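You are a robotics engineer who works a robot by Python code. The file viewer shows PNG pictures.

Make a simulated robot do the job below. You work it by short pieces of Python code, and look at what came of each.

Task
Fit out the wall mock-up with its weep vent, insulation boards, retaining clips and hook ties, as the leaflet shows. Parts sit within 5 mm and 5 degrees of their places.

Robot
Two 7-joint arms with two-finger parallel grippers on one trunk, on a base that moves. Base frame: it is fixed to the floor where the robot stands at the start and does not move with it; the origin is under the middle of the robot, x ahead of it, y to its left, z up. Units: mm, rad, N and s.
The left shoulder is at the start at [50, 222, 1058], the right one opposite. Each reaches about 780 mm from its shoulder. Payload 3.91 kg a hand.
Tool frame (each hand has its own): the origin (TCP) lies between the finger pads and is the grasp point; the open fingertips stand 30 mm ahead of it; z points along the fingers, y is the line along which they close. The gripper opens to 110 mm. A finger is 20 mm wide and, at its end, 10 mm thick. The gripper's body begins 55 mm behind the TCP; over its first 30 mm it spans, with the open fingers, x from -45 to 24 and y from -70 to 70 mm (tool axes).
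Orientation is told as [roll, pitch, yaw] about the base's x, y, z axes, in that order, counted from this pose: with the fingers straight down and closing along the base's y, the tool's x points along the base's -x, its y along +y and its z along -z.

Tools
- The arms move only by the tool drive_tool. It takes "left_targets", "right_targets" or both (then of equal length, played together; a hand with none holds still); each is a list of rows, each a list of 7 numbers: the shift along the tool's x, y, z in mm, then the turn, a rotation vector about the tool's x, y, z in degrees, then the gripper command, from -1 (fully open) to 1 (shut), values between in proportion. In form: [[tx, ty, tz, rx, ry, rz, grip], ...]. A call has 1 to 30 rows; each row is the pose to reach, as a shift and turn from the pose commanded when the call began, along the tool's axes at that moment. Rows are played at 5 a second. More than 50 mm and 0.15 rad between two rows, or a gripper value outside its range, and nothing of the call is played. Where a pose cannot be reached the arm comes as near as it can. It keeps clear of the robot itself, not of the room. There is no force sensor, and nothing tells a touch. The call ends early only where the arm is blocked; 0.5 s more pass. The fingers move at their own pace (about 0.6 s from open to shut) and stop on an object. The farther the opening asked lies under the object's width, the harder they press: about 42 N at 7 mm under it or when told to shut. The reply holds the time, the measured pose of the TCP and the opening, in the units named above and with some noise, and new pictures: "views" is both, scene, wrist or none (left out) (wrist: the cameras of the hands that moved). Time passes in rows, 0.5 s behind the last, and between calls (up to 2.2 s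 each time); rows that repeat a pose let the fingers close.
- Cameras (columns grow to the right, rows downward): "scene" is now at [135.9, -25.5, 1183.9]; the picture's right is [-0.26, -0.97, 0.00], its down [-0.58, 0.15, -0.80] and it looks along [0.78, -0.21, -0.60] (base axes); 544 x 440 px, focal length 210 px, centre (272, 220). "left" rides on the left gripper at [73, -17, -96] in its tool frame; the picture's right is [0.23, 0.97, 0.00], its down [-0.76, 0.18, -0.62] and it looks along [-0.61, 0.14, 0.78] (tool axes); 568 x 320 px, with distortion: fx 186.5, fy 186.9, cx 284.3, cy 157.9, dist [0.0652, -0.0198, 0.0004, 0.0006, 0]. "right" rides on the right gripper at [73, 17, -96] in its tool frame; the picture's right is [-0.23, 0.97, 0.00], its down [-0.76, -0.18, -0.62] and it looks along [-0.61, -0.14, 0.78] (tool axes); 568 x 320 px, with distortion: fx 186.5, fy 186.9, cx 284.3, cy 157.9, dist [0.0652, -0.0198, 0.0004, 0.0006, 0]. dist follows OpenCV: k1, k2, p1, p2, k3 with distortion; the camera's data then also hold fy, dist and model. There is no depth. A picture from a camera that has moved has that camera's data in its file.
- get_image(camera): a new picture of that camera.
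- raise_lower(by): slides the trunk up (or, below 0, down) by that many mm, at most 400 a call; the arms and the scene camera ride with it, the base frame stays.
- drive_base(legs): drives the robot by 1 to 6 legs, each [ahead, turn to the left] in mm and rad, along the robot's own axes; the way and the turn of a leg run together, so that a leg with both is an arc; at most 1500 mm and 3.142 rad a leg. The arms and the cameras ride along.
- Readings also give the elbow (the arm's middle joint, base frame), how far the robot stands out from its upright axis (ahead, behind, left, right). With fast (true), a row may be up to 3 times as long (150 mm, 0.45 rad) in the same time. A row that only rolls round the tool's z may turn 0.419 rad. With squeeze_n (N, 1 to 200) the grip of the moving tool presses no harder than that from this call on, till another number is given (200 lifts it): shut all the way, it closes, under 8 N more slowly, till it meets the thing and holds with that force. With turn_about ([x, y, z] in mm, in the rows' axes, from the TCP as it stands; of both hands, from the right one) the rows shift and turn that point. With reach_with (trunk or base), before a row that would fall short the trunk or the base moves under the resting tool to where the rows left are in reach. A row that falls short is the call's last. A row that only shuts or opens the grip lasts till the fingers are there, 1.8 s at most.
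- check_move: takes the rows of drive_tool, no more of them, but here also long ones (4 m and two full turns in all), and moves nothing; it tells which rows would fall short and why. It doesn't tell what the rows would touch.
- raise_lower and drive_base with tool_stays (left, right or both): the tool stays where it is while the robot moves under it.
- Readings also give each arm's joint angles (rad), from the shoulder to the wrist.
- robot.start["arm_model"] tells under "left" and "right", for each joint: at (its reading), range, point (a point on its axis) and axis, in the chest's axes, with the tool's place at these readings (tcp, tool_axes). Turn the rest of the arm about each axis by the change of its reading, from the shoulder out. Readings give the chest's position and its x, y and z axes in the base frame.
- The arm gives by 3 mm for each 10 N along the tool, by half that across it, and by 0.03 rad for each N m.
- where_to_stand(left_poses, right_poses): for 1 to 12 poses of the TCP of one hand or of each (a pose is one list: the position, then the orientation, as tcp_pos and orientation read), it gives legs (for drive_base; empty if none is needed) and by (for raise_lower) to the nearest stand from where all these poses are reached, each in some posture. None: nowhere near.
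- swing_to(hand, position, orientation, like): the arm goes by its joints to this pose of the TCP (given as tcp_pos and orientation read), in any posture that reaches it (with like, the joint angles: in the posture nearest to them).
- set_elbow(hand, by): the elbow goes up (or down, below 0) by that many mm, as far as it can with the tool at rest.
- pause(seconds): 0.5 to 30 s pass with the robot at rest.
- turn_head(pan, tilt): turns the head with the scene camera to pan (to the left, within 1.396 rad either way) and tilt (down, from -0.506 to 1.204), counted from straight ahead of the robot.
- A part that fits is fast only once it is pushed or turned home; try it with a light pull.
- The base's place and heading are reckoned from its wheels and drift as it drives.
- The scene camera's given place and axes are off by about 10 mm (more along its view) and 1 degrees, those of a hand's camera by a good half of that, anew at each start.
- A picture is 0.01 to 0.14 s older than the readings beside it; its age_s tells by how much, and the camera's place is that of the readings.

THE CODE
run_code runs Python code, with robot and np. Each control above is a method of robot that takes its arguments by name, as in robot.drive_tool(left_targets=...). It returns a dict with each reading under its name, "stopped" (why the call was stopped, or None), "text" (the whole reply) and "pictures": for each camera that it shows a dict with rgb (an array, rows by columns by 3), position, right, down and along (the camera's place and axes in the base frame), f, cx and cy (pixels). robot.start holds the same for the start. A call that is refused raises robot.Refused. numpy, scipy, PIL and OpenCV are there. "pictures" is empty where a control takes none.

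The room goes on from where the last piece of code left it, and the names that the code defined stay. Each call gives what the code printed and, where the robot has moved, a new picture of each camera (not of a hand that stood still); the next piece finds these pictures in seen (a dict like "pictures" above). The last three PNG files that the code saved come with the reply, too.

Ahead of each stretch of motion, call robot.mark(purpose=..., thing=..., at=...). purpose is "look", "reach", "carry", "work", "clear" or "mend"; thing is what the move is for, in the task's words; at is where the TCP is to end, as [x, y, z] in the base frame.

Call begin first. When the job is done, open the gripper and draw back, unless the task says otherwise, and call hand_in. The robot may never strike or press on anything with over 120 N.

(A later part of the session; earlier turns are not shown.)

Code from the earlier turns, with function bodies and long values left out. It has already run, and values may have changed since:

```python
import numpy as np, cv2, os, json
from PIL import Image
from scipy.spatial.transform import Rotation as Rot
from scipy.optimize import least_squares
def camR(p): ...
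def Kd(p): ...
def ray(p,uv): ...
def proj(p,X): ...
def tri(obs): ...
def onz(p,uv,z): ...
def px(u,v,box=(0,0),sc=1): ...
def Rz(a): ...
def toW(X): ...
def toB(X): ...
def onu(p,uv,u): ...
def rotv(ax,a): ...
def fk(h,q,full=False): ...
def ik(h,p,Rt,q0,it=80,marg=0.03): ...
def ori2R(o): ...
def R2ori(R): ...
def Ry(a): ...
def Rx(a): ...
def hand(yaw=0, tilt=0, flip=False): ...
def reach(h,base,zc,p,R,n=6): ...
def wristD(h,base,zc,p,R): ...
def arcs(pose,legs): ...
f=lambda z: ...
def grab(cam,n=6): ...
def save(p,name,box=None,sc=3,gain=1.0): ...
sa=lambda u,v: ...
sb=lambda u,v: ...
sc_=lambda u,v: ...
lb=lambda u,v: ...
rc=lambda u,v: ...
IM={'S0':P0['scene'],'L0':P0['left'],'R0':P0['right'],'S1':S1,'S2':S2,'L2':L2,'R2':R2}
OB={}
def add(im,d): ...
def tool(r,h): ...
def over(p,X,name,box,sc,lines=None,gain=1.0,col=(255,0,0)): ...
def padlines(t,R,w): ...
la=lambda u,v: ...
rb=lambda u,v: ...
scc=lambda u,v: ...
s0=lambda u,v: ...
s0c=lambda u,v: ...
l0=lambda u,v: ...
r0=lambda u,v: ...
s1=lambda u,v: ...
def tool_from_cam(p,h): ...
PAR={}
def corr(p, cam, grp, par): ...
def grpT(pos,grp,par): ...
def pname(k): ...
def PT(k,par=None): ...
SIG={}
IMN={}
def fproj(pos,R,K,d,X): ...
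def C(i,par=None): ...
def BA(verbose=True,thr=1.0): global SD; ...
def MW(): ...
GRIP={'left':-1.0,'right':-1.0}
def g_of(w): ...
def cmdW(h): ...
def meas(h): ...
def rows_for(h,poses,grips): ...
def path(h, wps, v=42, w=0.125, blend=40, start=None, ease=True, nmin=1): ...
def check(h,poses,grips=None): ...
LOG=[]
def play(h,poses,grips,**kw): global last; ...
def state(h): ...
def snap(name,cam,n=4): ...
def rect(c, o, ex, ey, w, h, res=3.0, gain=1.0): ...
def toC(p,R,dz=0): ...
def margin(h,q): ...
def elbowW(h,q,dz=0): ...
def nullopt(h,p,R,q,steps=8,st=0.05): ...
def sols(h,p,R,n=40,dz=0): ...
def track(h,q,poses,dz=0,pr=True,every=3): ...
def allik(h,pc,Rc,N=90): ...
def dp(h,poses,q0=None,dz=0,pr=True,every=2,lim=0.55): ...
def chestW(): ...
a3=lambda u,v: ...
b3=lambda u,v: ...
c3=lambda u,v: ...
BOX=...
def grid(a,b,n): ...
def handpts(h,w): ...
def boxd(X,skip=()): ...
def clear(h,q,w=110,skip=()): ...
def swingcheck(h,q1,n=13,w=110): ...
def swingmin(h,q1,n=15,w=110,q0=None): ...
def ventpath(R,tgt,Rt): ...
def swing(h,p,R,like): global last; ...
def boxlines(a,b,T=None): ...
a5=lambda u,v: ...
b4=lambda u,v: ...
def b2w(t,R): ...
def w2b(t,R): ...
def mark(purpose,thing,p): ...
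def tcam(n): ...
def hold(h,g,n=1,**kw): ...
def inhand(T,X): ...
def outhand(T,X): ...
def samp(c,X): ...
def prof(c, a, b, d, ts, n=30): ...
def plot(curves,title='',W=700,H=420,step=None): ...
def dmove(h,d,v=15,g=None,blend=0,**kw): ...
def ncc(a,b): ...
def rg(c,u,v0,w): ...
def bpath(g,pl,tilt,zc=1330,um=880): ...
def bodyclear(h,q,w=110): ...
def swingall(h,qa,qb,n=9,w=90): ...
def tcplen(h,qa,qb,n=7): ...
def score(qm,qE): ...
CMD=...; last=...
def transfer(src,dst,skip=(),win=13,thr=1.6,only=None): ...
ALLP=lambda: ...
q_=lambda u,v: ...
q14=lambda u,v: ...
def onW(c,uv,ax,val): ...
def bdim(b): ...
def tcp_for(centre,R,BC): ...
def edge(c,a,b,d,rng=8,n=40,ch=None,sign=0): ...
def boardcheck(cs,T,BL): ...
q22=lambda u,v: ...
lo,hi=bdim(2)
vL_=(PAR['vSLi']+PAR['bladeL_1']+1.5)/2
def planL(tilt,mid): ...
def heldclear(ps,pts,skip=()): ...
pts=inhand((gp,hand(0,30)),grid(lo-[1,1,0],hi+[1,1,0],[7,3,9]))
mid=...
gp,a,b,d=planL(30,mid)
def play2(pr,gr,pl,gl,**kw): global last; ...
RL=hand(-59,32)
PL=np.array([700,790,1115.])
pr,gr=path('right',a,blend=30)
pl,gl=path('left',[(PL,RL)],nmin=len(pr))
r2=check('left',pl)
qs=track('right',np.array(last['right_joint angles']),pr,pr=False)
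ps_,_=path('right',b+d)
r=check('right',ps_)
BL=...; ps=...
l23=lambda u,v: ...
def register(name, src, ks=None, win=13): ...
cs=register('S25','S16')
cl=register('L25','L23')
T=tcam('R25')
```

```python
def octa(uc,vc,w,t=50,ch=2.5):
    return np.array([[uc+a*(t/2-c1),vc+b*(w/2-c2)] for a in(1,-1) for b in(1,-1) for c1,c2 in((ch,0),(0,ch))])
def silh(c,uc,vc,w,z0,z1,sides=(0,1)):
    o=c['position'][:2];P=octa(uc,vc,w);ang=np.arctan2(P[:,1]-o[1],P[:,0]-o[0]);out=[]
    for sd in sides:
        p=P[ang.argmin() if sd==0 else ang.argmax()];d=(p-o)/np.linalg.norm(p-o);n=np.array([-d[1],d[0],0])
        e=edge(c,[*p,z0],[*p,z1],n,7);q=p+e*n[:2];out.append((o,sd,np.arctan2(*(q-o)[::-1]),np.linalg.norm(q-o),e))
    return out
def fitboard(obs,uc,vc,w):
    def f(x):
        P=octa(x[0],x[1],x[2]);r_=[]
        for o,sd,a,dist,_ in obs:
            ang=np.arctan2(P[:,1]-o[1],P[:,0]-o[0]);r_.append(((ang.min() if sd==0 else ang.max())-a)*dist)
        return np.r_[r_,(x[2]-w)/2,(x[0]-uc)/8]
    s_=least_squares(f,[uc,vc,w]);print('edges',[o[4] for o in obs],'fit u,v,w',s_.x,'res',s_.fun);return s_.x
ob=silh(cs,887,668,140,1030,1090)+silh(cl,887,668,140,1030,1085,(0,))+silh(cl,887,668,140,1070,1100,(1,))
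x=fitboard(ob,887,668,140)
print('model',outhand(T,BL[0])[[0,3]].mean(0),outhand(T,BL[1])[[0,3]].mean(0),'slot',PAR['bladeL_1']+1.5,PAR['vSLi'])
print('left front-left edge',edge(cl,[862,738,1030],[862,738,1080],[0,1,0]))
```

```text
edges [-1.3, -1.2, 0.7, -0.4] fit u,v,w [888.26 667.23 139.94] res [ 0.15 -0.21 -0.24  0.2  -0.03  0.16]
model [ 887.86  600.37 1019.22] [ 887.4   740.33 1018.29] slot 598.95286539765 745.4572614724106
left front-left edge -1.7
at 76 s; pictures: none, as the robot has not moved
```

```python
p,R=cmdW('right');R2_=Rx(0.004)@R;p=p+[-0.5,3.8,0]
ps,gs=path('right',[(p+[0,0,-4],R2_,1,6),(p+[0,0,-85],R2_,1,20)],blend=0)
play('right',ps,gs)
snap('S26','scene');c=snap('R26','right');snap('L26','left');T=tcam('R26');print(T[0],Rot.from_matrix(T[1]@R2_.T).as_rotvec()*1000)
cs=register('S26','S16');cl=register('L26','L23')
print('model',outhand(T,BL[0])[[0,3]].mean(0),outhand(T,BL[1])[[0,3]].mean(0))
x=fitboard(silh(cs,888,672,140,1030,1090)+silh(cl,888,672,140,1015,1085,(0,))+silh(cl,888,672,140,1070,1100,(1,)),888,672,140)
save(cl,'a.png',(220,70,400,190),7,1.4)
save(cs,'b.png',(140,180,260,290),8)
```

```text
t=77.3 right tcp [ 888.96  671.66 1221.8 ] err [0.25 1.82 0.9 ] rot err mrad [-1.6   1.73  1.96] w 49.8 q [1.614, 0.25, -1.014, 0.99, 1.445, -1.564, -0.305] elbow [ 783.95  342.3  1254.7 ] chest z 1231.3
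[ 890.88  669.79 1220.97] [-2.39  2.61  0.46]
S26 registered on 14 of 32 mean shift px [0.15 0.1 ] corr [ 0.15  0.59 -0.16 -0.13 -0.2  -0.27]
L26 registered on 12 of 19 mean shift px [-0.11 -0.81] corr [ 1.42 -0.37  0.72 -1.11  0.88 -0.48]
model [888.1  604.6  935.19] [888.1  744.57 934.92]
edges [2.7, 1.3, 2.1, 2.1] fit u,v,w [888.32 674.5  139.35] res [-0.2   0.18  0.03  0.02 -0.33  0.04]
at 77 s; pictures: scene, right, a.png, b.png
```

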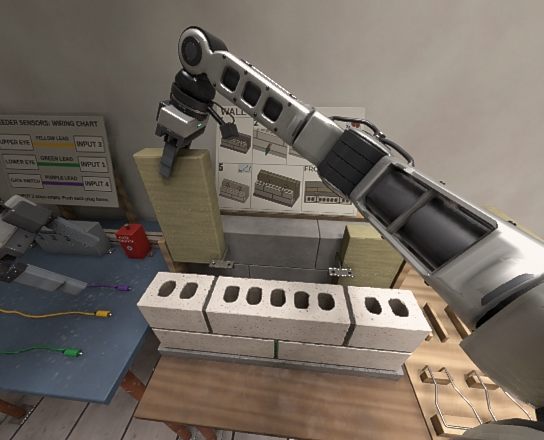

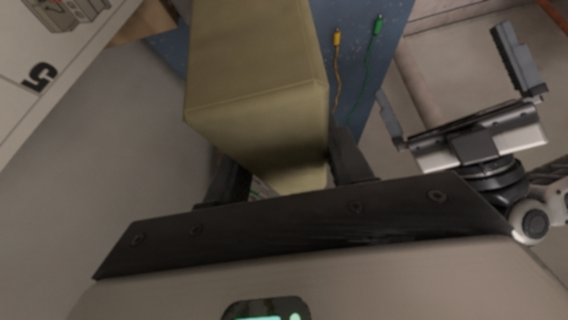

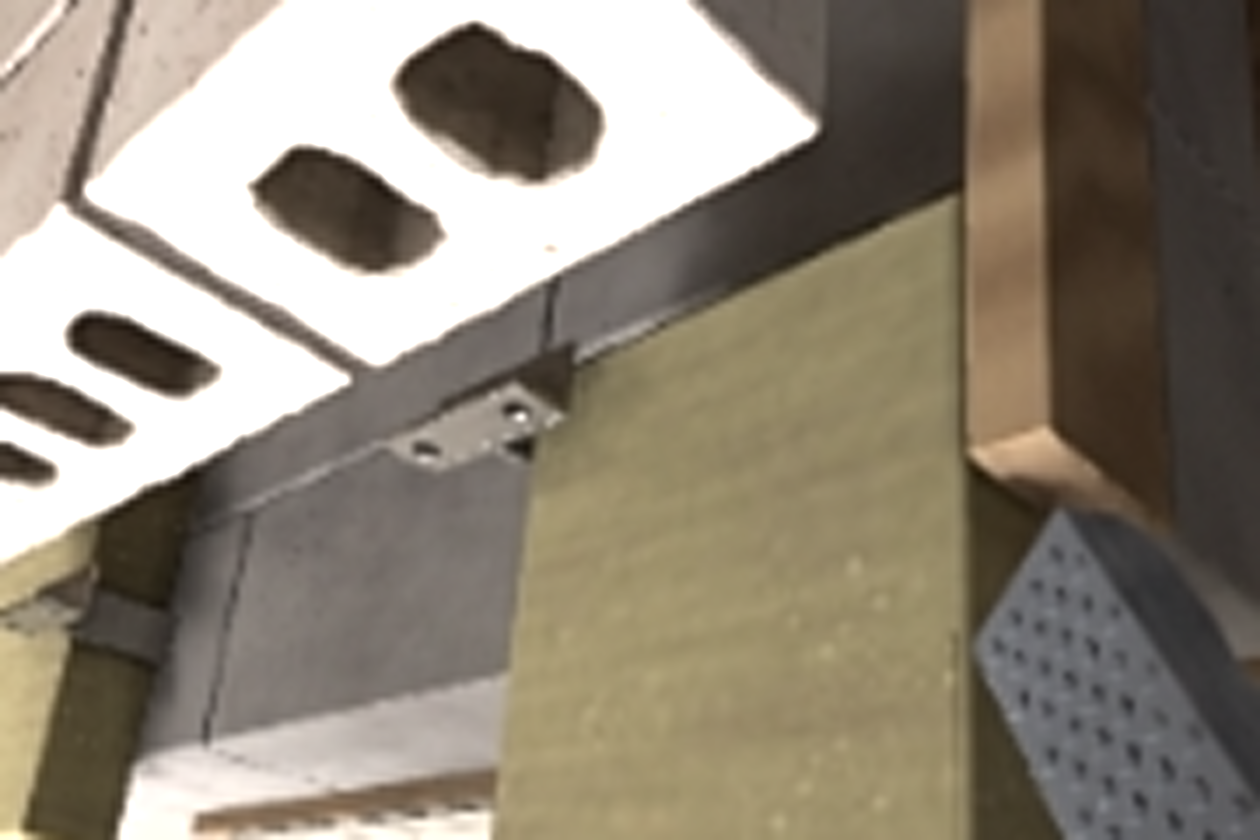

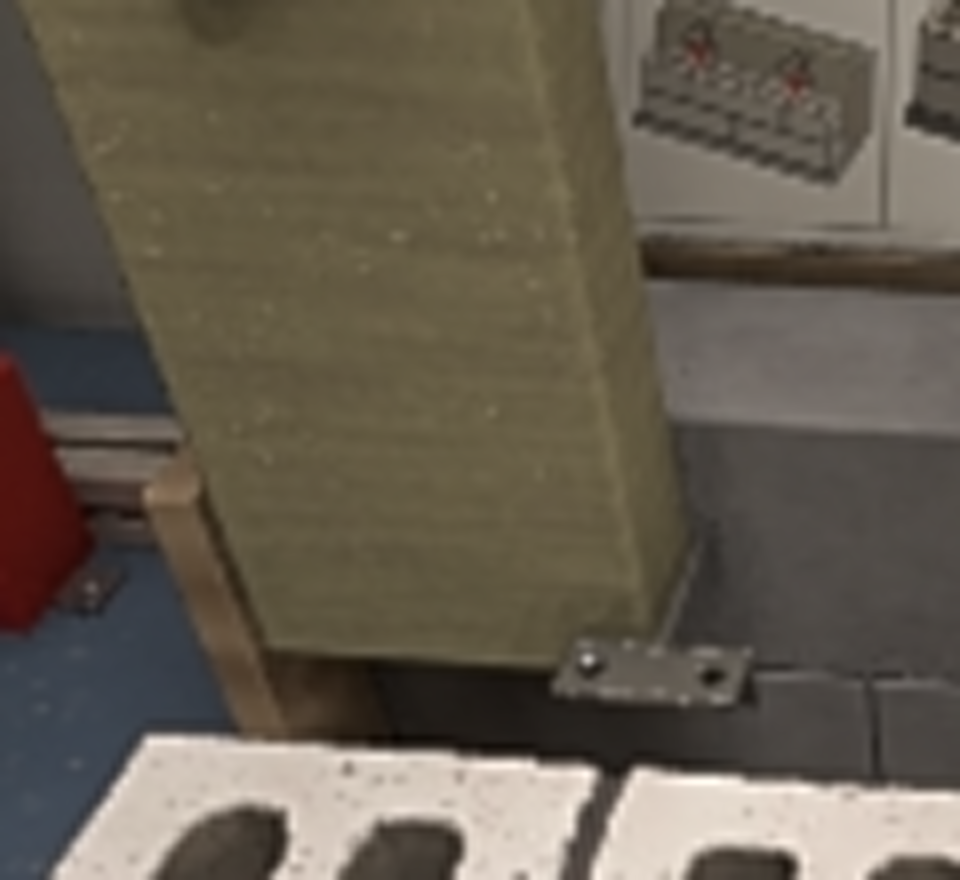

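```python
p,R=cmdW('right');R2_=Ry(-0.002)@R;p=p+[0,-2.0,0]
ps,gs=path('right',[(p+[0,0,-25],R2_,1,25),(p+[0.3,0,-135],R2_,1,36),(p+[1.8,0,-166],R2_,1,18),(p+[2.8,0,-175.5],R2_,1,6)],blend=0)
play('right',ps,gs)
snap('S27','scene');c=snap('R27','right');snap('L27','left');T=tcam('R27');print(T[0],Rot.from_matrix(T[1]@R2_.T).as_rotvec()*1000)
cs=register('S27','S16');cl=register('L27','L23')
print('model',outhand(T,BL[0])[:4],outhand(T,BL[1])[:4])
x=fitboard(silh(cs,891,672,140,1015,1048)+silh(cl,891,672,140,975,1045,(0,)),891,672,140)
over(cl,None,'a.png',(220,70,400,190),7,boxlines([866.4,602.2,761],[916.4,742.2,1055]),1.4)
over(cs,None,'b.png',(140,180,260,290),8,boxlines([866.4,602.2,761],[916.4,742.2,1055]))
a_=np.hstack([over(C(n),None,None,(150,0,400,220),3,[outhand(tcam(n),l) for l in BL],1.3) for n in('R26','R27')]);Image.fromarray(a_).save('c.png')
```

```text
t=79.2 right tcp [ 890.43  669.04 1047.9 ] err [-1.07  1.2   2.5 ] rot err mrad [0.4  2.86 3.46] w 49.8 q [1.272, 0.34, -1.089, 1.155, 1.323, -1.285, -0.332] elbow [ 784.98  310.3  1156.4 ] chest z 1232.8
[ 892.51  669.06 1047.32] [1.49 3.51 1.31]
S27 registered on 13 of 32 mean shift px [0.12 0.09] corr [ 0.69  0.68 -0.   -0.34  0.86 -0.4 ]
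L27 registered on 13 of 19 mean shift px [-0.15 -0.76] corr [ 1.27  0.04  0.89 -1.3   1.1  -0.22]
model [[ 914.98  605.    761.12]
 [ 916.99  604.42 1055.17]
 [ 867.23  604.38 1055.51]
 [ 865.22  604.96  761.45]] [[ 914.86  744.97  761.39]
 [ 916.86  744.39 1055.44]
 [ 867.11  744.35 1055.78]
 [ 865.1   744.93  761.73]]
edges [6.5, -0.4, 0.3] fit u,v,w [888.34 673.72 135.19] res [-1.68  1.54  0.51 -2.41 -0.33]
at 79 s; pictures: scene, right, a.png, b.png, c.png
```

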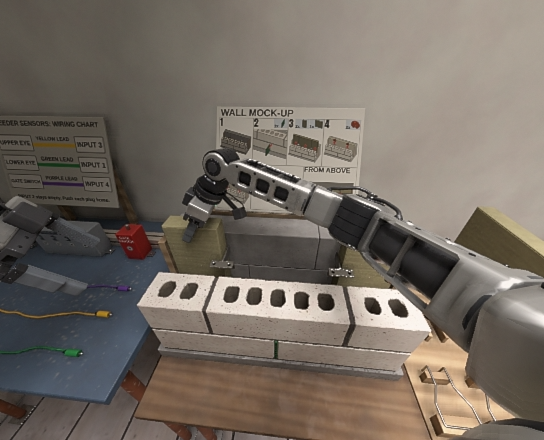

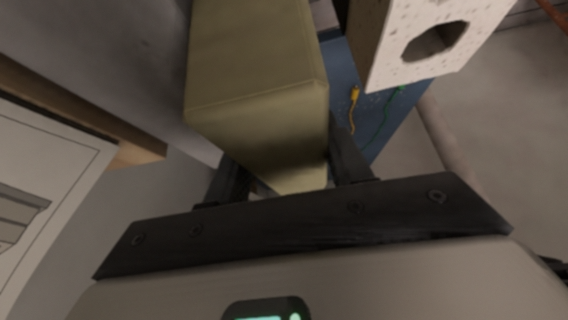

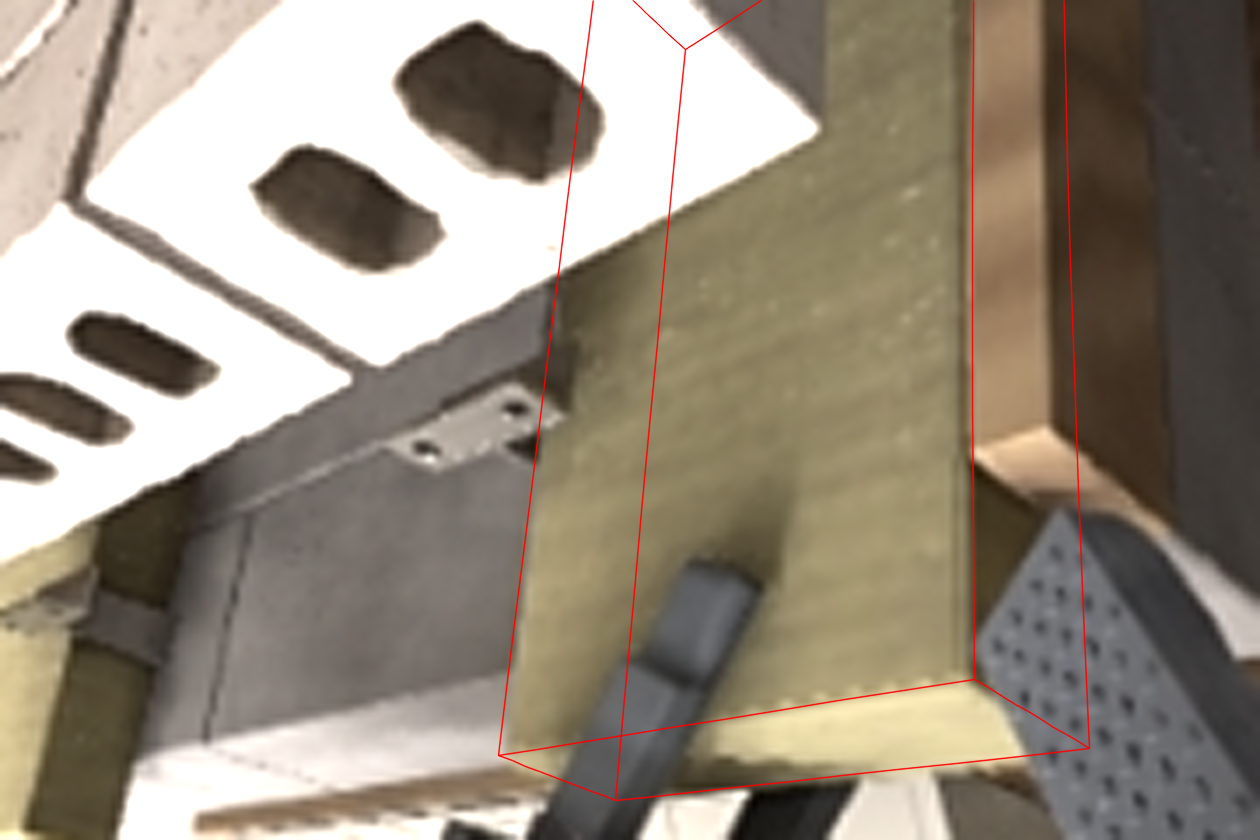

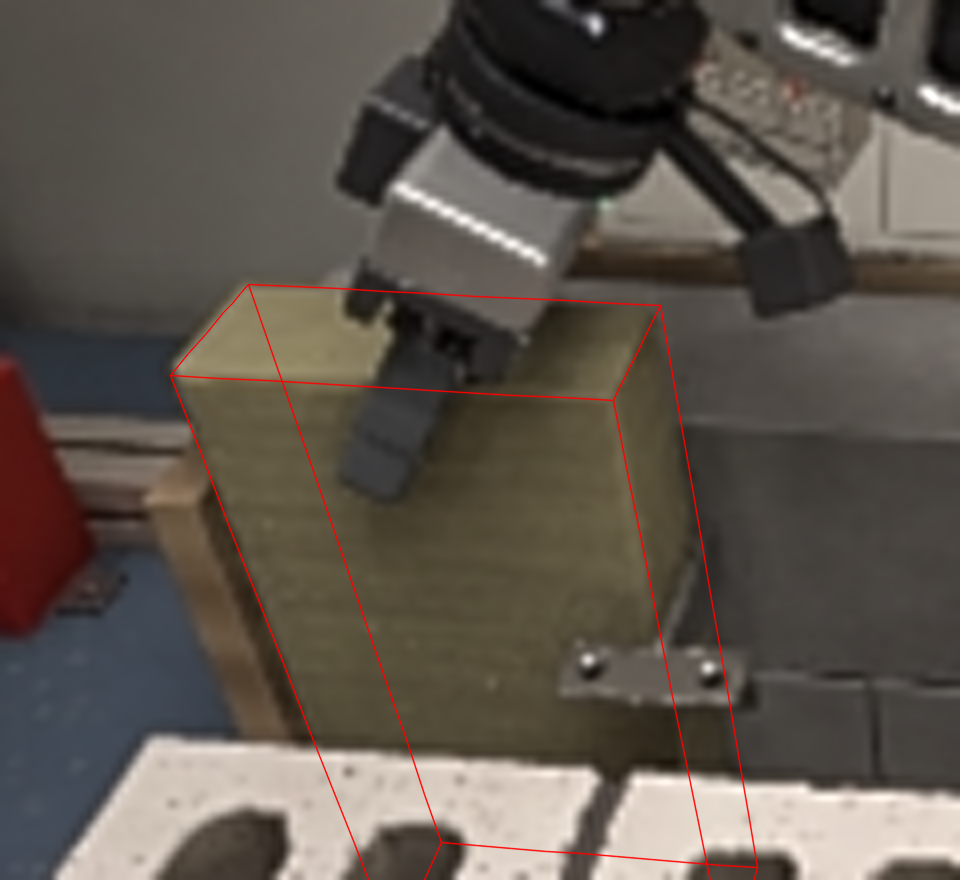

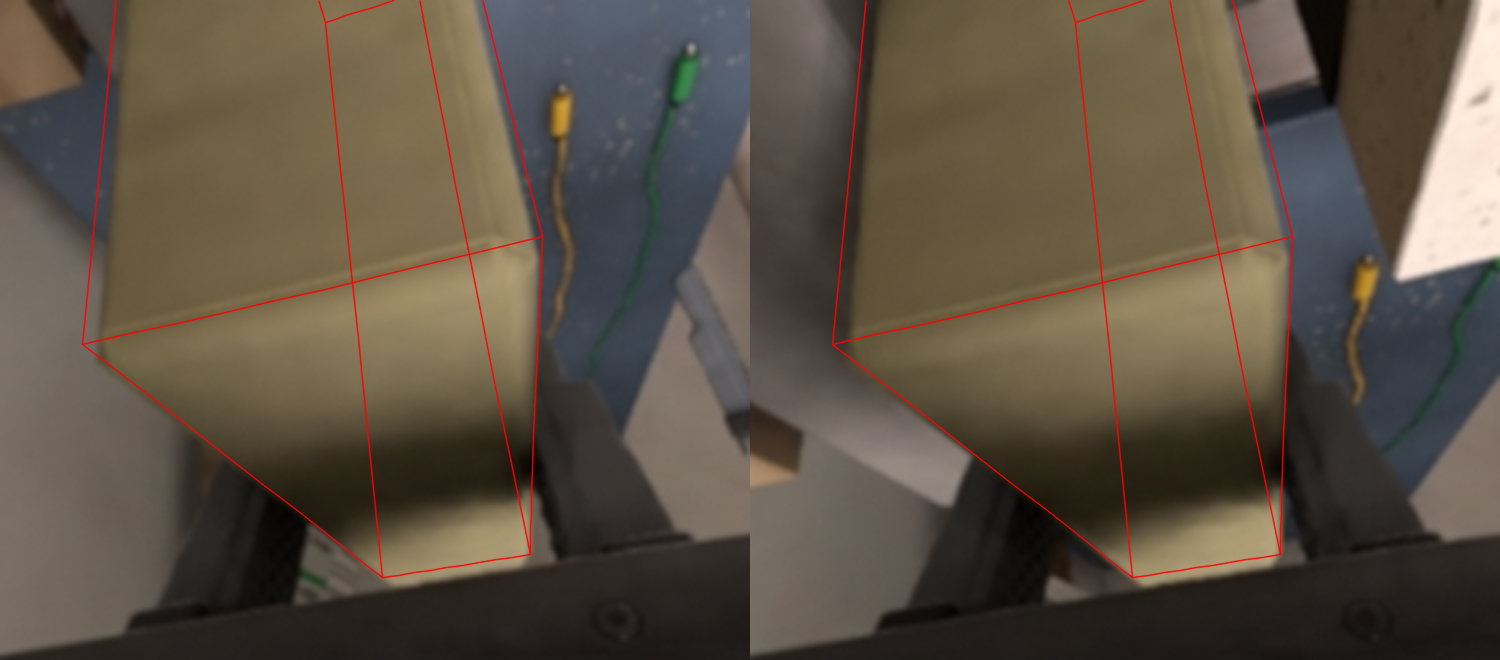

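```python
del BOX['b2'];BOX['bL']=([865,601,761],[917,744,1056])
lo,hi=bdim(3);vM_=(PAR['bladeR_1']+PAR['bladeL_1'])/2
TL=26;Ra=hand(0,TL);Rb=hand(90,TL)
gp=np.array([(lo[0]+hi[0])/2-4.8,(lo[1]+hi[1])/2-0.8,1015.])
p,R=cmdW('right')
a=[(p+[0,-10,30],R,g_of(76),20),(p+[-10,-50,95],R,g_of(76)),((850,300,1160),hand(70,34),g_of(76)),((870,0,1140),hand(25,28),g_of(76)),(gp+[-15,5,70],Ra,g_of(76)),(gp,Ra,g_of(74),25)]
b=[(gp+[0,0,50],Ra,1,25),(gp+[-40,25,140],hand(5,TL),1),((815,-85,1250),hand(55,TL),1),((775,40,1285),hand(85,TL+6),1),((785,250,1290),hand(90,TL+10),1),((800,430,1300),hand(90,TL+2),1),((887,vM_-4.8,1306),Rb,1)]
d=[((890,vM_-4.8,1047),Rb,1)]
pts=inhand((gp,Ra),grid(lo-[1,1,0],hi+[1,1,0],[13,3,9]))
ps,gs=path('right',b,start=(gp,Ra),v=46,w=0.14);print(len(ps),heldclear(ps,pts,('b3','table')))
ps,gs=path('right',a+b+d);r=check('right',ps)
pa,ga=path('right',a,v=46,w=0.14,blend=50);print(len(pa))
qs=track('right',np.array(last['right_joint angles']),pa,every=4);print([min(clear('right',q,76,('b3',))) for q in qs])
```

```text
27 [(48, 'ties'), (47, 'ties'), (51, 'ties'), (61, 'clips'), (76, 'clips'), (89, 'clips'), (103, 'clips'), (117, 'clips'), (121, 'leaf'), (98, 'leaf'), (75, 'leaf'), (39, 'leaf'), (5, 'leaf'), (9, 'leaf'), (38, 'leaf'), (48, 'brick'), (44, 'brick'), (38, 'brick'), (31, 'brick'), (26, 'brick'), (31, 'brick'), (37, 'brick'), (42, 'leaf'), (32, 'leaf'), (7, 'bR'), (8, 'bR'), (8, 'bR')]
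every row is in reach
26
0 [ 892.  665. 1055.] True [ 1.33  0.38 -1.19  1.18  1.4  -1.25 -0.31] m 0.76 elb [ 789.  303. 1173.]
4 [ 877.  568. 1143.] True [ 1.5   0.73 -1.23  1.58  1.59 -1.33 -0.13] m 0.68 elb [ 800.  204. 1224.]
8 [ 859.  392. 1154.] True [ 1.2   1.31 -0.86  2.03  1.68 -1.36 -0.07] m 0.65 elb [ 729.   43. 1211.]
12 [ 856.  216. 1154.] True [ 1.12  1.98 -0.96  2.09  1.99 -1.11 -0.31] m 0.59 elb [ 575.  -46. 1288.]
16 [ 867.   39. 1143.] True [ 1.41  2.17 -1.26  1.85  1.86 -1.24 -0.31] m 0.39 elb [ 509.  -58. 1263.]
20 [ 912. -125. 1100.] True [ 1.27  2.04 -1.36  1.27  1.89 -1.12 -0.37] m 0.52 elb [ 550.  -54. 1272.]
24 [ 940. -174. 1023.] True [ 1.26  1.84 -1.61  0.9   2.08 -0.95 -0.52] m 0.73 elb [ 607.  -41. 1250.]
25 [ 942. -175. 1015.] True [ 1.27  1.82 -1.65  0.88  2.1  -0.93 -0.53] m 0.74 elb [ 611.  -40. 1248.]
[(11, 'bL'), (12, 'bL'), (22, 'bL'), (48, 'bL'), (63, 'bL'), (79, 'leaflet1'), (84, 'leaflet1'), (88, 'leaflet1'), (93, 'leaflet1'), (87, 'bR'), (72, 'bR'), (70, 'bR'), (67, 'bR'), (64, 'bR'), (66, 'bR'), (67, 'bR'), (85, 'bR'), (114, 'bR'), (147, 'bR'), (176, 'leaf'), (208, 'leaf'), (234, 'bR'), (238, 'leaf'), (229, 'leaf'), (223, 'leaf'), (221, 'leaf')]
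at 79 s; pictures: scene
```

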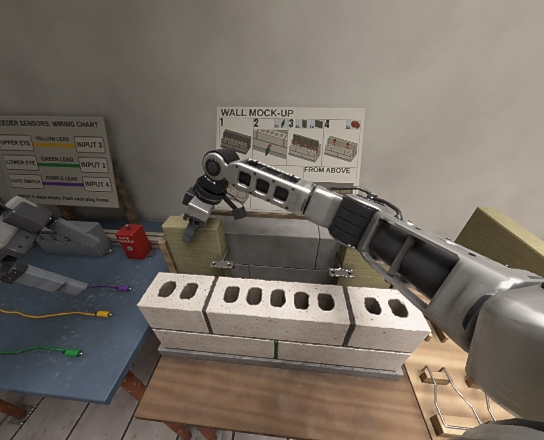

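```python
b=[(gp+[0,0,50],Ra,1,25),(gp+[-45,10,140],hand(8,TL),1),((810,-130,1245),hand(62,TL),1),((765,-30,1285),hand(88,TL+5),1),((780,250,1295),hand(90,TL+10),1),((800,400,1345),hand(90,TL+3),1),((887,vM_-4.8,1352),Rb,1)]
ps,gs=path('right',b,start=(gp,Ra),v=46,w=0.14);print(len(ps),heldclear(ps,pts,('b3','table')))
ps,gs=path('right',a+b+d);r=check('right',ps)
if 'every row' in r['text']:
    mark('clear','narrow insulation board',p+[-10,-50,95])
    play('right',[(p,R)]*2+pa[:3],[g_of(66),g_of(74)]+[g_of(76)]*3)
    snap('R28','right');snap('L28','left')
    mark('reach','wide insulation board',gp)
    play('right',pa[3:],[g_of(76)]*(len(pa)-3))
    snap('S29','scene');c=snap('R29','right');snap('L29','left');T=tcam('R29');print(T[0],gp)
    over(c,None,'a.png',(100,0,450,220),4,boxlines(lo,hi)+padlines(*T,last['right_width']),1.3)
    cl=register('L29','L23');cs=register('S29','S16')
    over(cl,None,'b.png',(200,70,400,190),7,boxlines([866.4,602.2,761],[916.4,742.2,1055])+boxlines([866.4,149,761],[916.4,289,1055]),1.4)
```

```text
28 [(48, 'ties'), (47, 'ties'), (55, 'ties'), (59, 'clips'), (74, 'clips'), (88, 'clips'), (100, 'clips'), (112, 'clips'), (126, 'clips'), (132, 'leaf'), (117, 'leaf'), (95, 'leaf'), (66, 'leaf'), (39, 'leaf'), (52, 'brick'), (54, 'brick'), (52, 'brick'), (49, 'brick'), (44, 'brick'), (38, 'brick'), (32, 'brick'), (42, 'brick'), (50, 'bR'), (45, 'bR'), (30, 'bR'), (3, 'bR'), (9, 'bR'), (13, 'bR')]
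every row is in reach
t=81.4 right tcp [ 886.47  638.67 1109.6 ] err [-0.08  0.63  2.04] rot err mrad [0.39 2.86 5.46] w 75.9 q [1.361, 0.443, -1.065, 1.299, 1.4, -1.398, -0.26] elbow [ 794.3   284.38 1185.4 ] chest z 1231.7
t=86.4 right tcp [ 942.22 -173.19 1015.7 ] err [0.54 1.75 0.7 ] rot err mrad [ 2.69 -2.21  0.9 ] w 75.9 q [1.197, 1.829, -1.627, 0.904, 2.15, -0.902, -0.538] elbow [ 610.97  -40.3  1255.6 ] chest z 1233.5
[ 942.09 -171.99 1014.63] [ 941.68 -174.94 1015.  ]
L29 registered on 14 of 19 mean shift px [-0.14 -0.8 ] corr [ 1.33 -0.08  0.88 -1.36  0.98 -0.36]
S29 registered on 14 of 32 mean shift px [0.11 0.12] corr [-0.26  0.78 -0.04 -0.51 -0.86 -0.81]
at 86 s; pictures: scene, right, a.png, b.png
```

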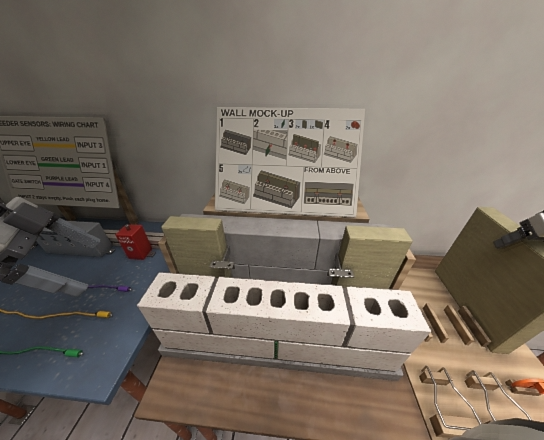

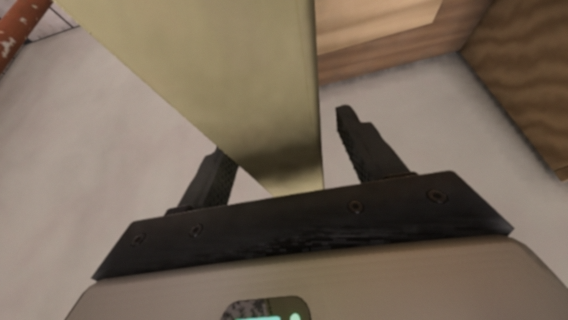

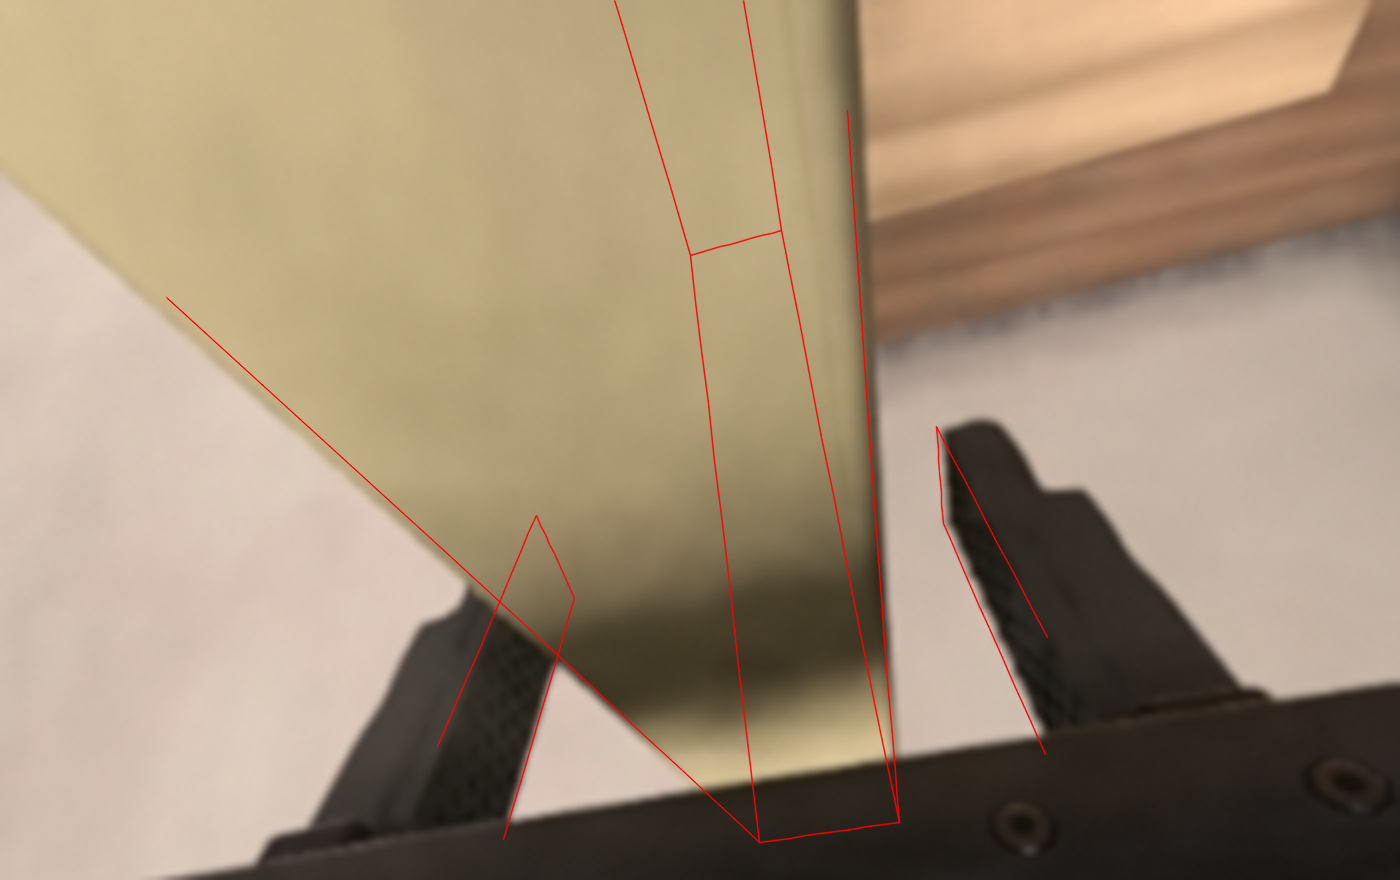

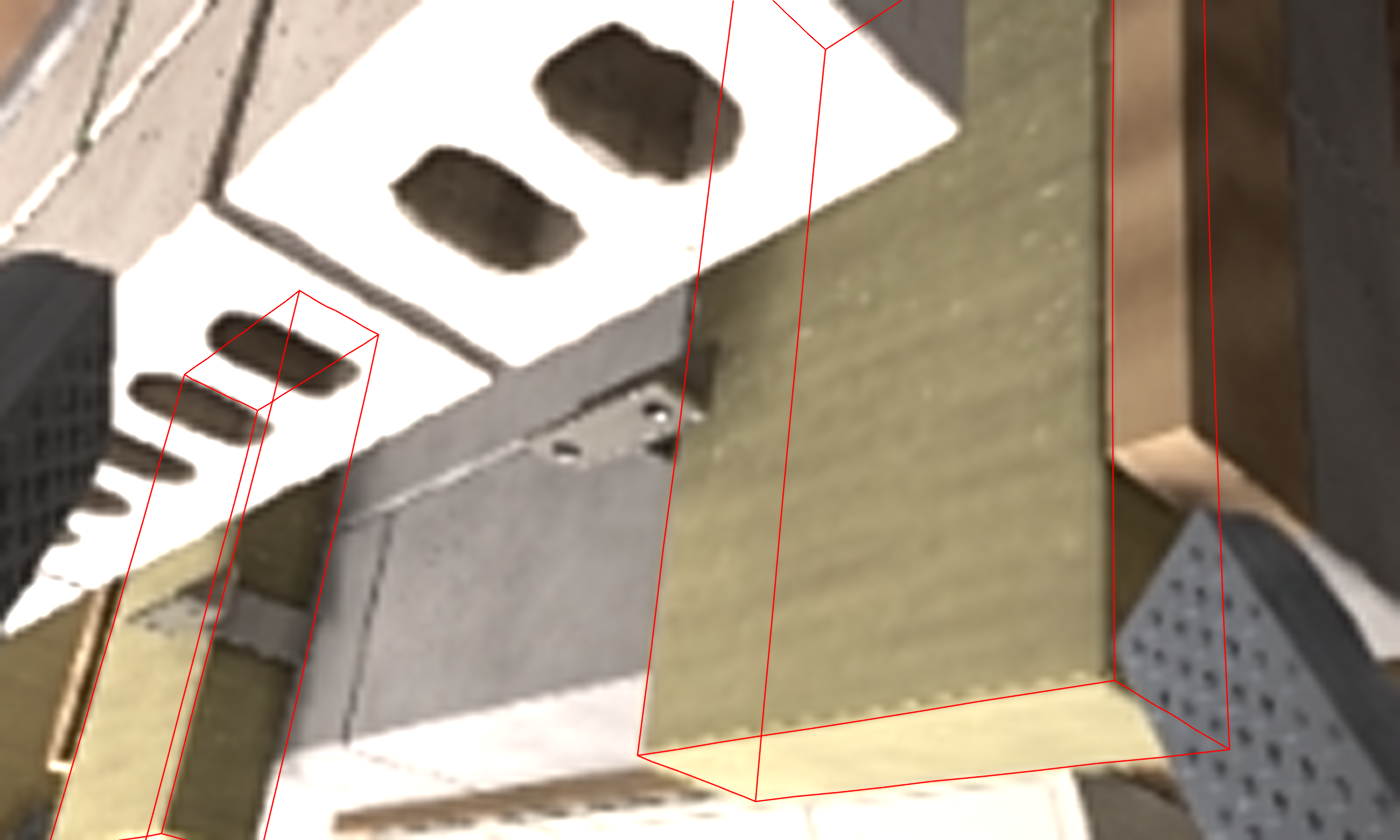

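```python
b=[(gp+[0,-2.5,50],Ra,1,25),(gp+[-45,10,140],hand(8,TL),1),((810,-130,1245),hand(62,TL),1),((765,-30,1285),hand(88,TL+5),1),((780,250,1297),hand(90,TL+10),1),((805,425,1358),hand(90,TL+1),1),((887,vM_-4.8,1356),Rb,1)]
ps_,_=path('right',b+d);r=check('right',ps_)
if 'every row' in r['text']:
    p,R=cmdW('right');play('right',[(p+[0,-2.5,0],R)]*5,[1]*5,squeeze_n=40)
    snap('R30','right');GB=tcam('R30')
    l2=lo+[-.3,-1.3,0];h2=hi+[.3,1.3,0]
    BL=[inhand(GB,l) for l in boxlines(l2,h2)];BC=inhand(GB,(l2+h2)/2)
    up=tcp_for([887,vM_,1070+147],Rb,BC);print(up)
    mark('carry','wide insulation board',tcp_for([890,vM_,761+147],Rb,BC))
    b[-1]=(up,Rb,1)
    ps,gs=path('right',b,v=45,w=0.135);print(len(ps),heldclear(ps,pts,('b3','table'))[-8:])
    play('right',ps,gs)
    snap('S31','scene');c=snap('R31','right');snap('L31','left');T=tcam('R31');print(T[0],Rot.from_matrix(T[1]@Rb.T).as_rotvec()*1000)
    cl=register('L31','L23');cs=register('S31','S16')
    print(outhand(T,BL[0])[:4],outhand(T,BL[1])[:4])
    over(cs,None,'a.png',(170,40,400,290),4.5,[outhand(T,l) for l in BL])
    over(cl,None,'b.png',(180,110,400,230),6,[outhand(T,l) for l in BL],1.3)
    boardcheck(cs,T,BL)
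```

```text
every row is in reach
t=87.4 right tcp [ 940.72 -175.42 1015.6 ] err [-0.97  2.02  0.6 ] rot err mrad [ 0.9  -2.21  0.02] w 49.8 q [1.201, 1.824, -1.63, 0.888, 2.157, -0.908, -0.55] elbow [ 611.17  -39.01 1254.  ] chest z 1233.6
[ 886.78  440.88 1357.8 ]
29 [(36, 'brick'), (52, 'brick'), (47, 'bR'), (41, 'bR'), (31, 'bR'), (15, 'bR'), (16, 'bR'), (18, 'bL')]
t=93.7 right tcp [ 887.75  441.1  1358.3 ] err [0.97 0.23 0.5 ] rot err mrad [ 1.22 -2.69  1.47] w 49.8 q [-0.586, 2.412, 0.983, 1.239, 2.436, -1.548, -0.579] elbow [ 719.03  150.84 1418.5 ] chest z 1230.6
[ 887.12  442.33 1358.91] [ 0.18 -2.41  1.19]
L31 registered on 11 of 19 mean shift px [-0.21 -0.8 ] corr [ 1.14 -0.13  1.07 -0.79  1.29  0.32]
S31 registered on 14 of 32 mean shift px [0.1 0.1] corr [ 0.27  0.73  0.01 -0.24  0.22 -1.09]
[[ 913.13  300.86 1071.65]
 [ 912.07  301.7  1365.58]
 [ 862.43  301.66 1365.4 ]
 [ 863.49  300.82 1071.47]] [[ 912.92  592.92 1070.81]
 [ 911.86  593.77 1364.75]
 [ 862.22  593.73 1364.57]
 [ 863.29  592.89 1070.63]]
right front [(np.float64(300.9), -2.6), (np.float64(301.2), -2.8), (np.float64(301.5), -2.7)]
right rear [(np.float64(301.0), -0.5), (np.float64(301.3), -6.5), (np.float64(301.6), 4.4)]
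left front [(np.float64(593.0), -6.0), (np.float64(593.3), -3.2), (np.float64(593.6), -3.5)]
left rear [(np.float64(593.0), 2.3), (np.float64(593.3), -2.4), (np.float64(593.6), 4.4)]
bottom front 1071.5 3.5 top front 1365.4 3.7
at 94 s; pictures: scene, right, a.png, b.png
```

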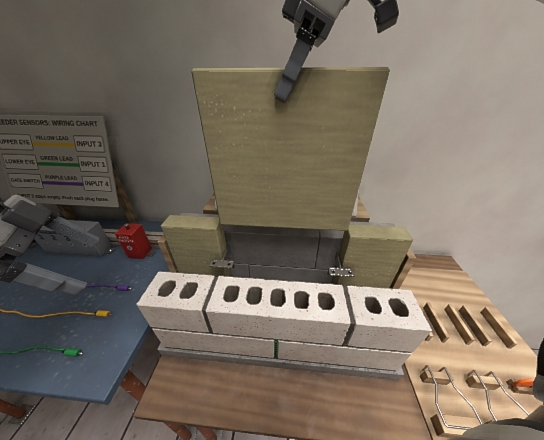

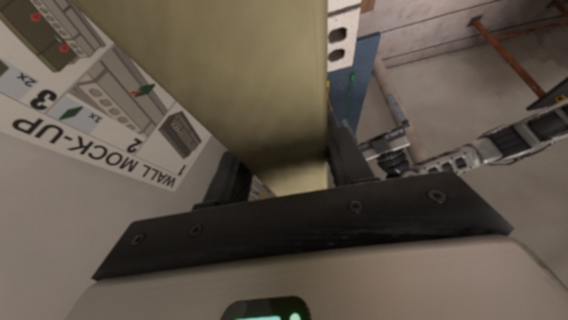

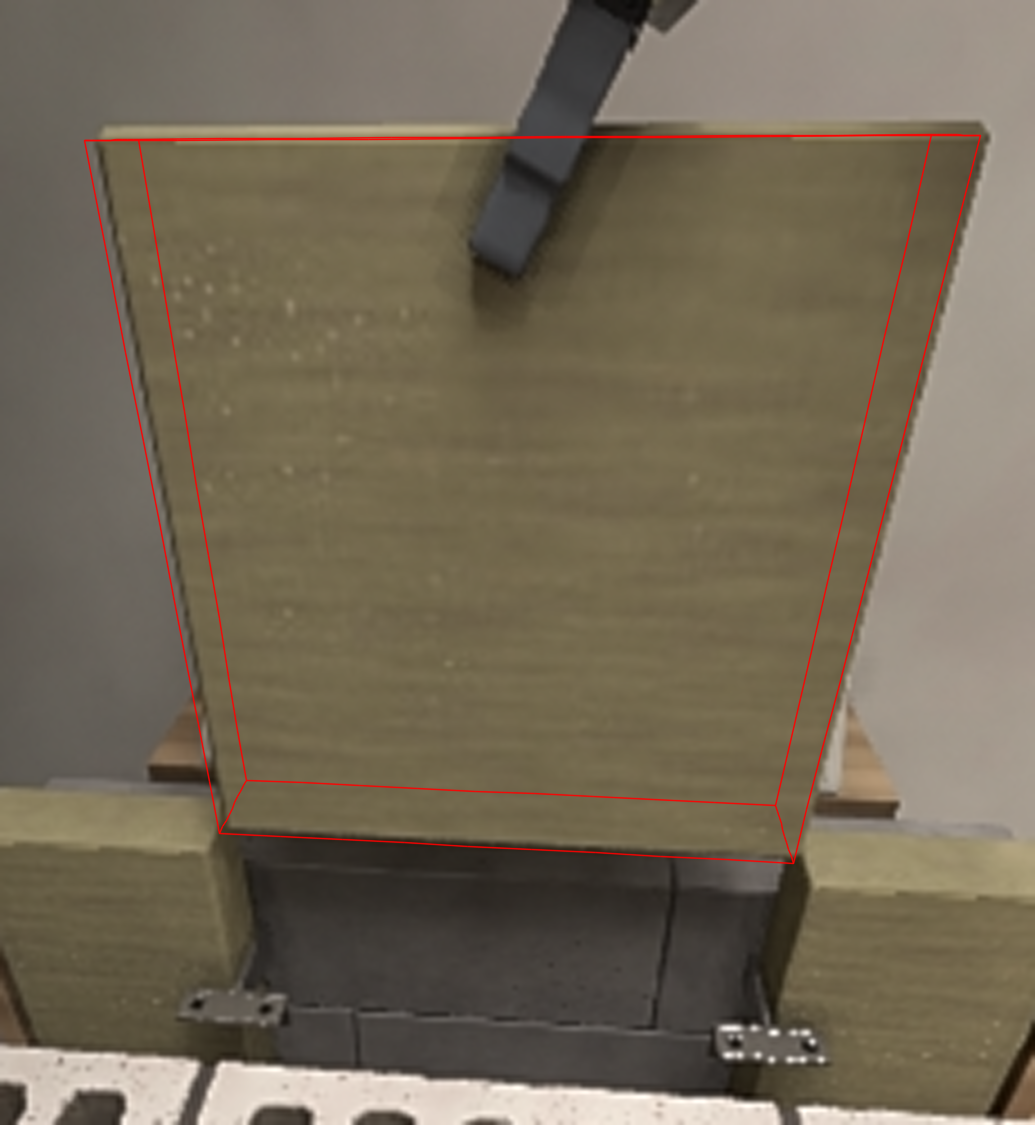

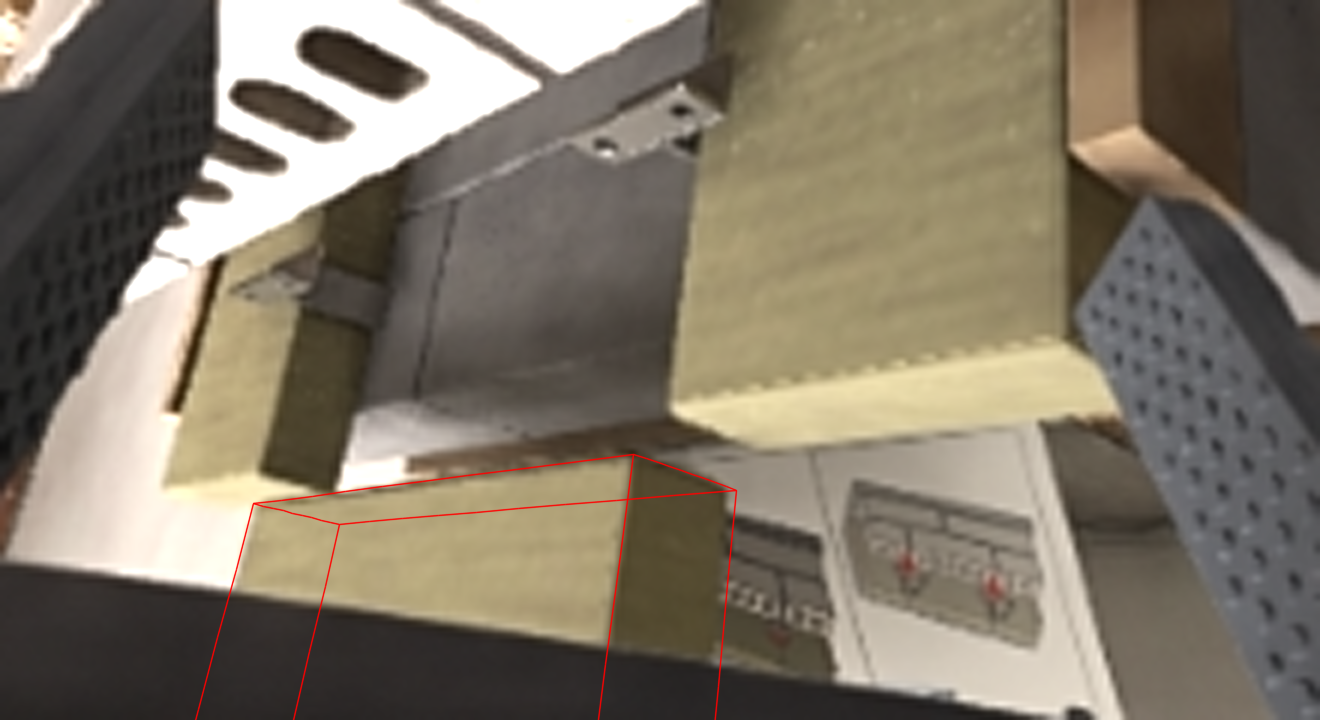

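```python
p,R=cmdW('right');R2_=Rx(0.002)@R;p=p+[-0.3,0.6,0]
ps,gs=path('right',[(p+[0,0,-99],R2_,1,26)],blend=0)
play('right',ps,gs)
snap('S32','scene');c=snap('R32','right');snap('L32','left');T=tcam('R32');print(T[0],Rot.from_matrix(T[1]@R2_.T).as_rotvec()*1000)
cs=register('S32','S16');cl=register('L32','L23')
print('model',outhand(T,BL[0])[:4],outhand(T,BL[1])[:4])
x=fitboard(silh(cs,888,445,293,1075,1160)+silh(cl,888,445,293,1075,1110),888,445,293)
x=fitboard(silh(cs,888,445,293,1170,1255)+silh(cl,888,445,293,1075,1110),888,445,293)
print('left cam, front-left edge',edge(cl,[863,591.5,985],[863,591.5,1050],[1,0,0]))
over(cl,None,'a.png',(200,100,360,210),8,[outhand(T,l) for l in BL],1.3)
save(cs,'b.png',(190,190,380,290),7)
```

```text
t=95.4 right tcp [ 885.78  441.95 1257.7 ] err [-0.7   0.48 -1.1 ] rot err mrad [-0.78 -0.9   1.35] w 49.8 q [-0.648, 2.264, 0.902, 1.55, 2.33, -1.295, -0.532] elbow [ 733.56  122.19 1382.7 ] chest z 1230.6
[ 887.08  441.78 1258.4 ] [ 0.09 -1.95 -2.05]
S32 registered on 13 of 32 mean shift px [0.1  0.12] corr [ 0.23  0.39 -0.36  0.22 -0.31 -0.48]
L32 registered on 10 of 19 mean shift px [-0.17 -0.83] corr [ 1.22 -0.16  0.85 -0.96  0.87 -0.26]
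model [[ 912.5   300.77  970.87]
 [ 911.57  301.05 1264.8 ]
 [ 861.93  301.18 1264.64]
 [ 862.86  300.89  970.71]] [[ 913.24  592.83  970.59]
 [ 912.31  593.12 1264.52]
 [ 862.67  593.24 1264.36]
 [ 863.6   592.96  970.43]]
edges [-0.1, -0.9, 0.0, -0.1] fit u,v,w [888.37 444.48 292.74] res [-0.15  0.15  0.19 -0.11 -0.13  0.05]
edges [0.1, 1.9, 0.0, -0.1] fit u,v,w [887.09 446.01 293.46] res [ 0.34 -0.4  -0.54  0.35  0.23 -0.11]
left cam, front-left edge 0.5
at 95 s; pictures: scene, right, a.png, b.png
```

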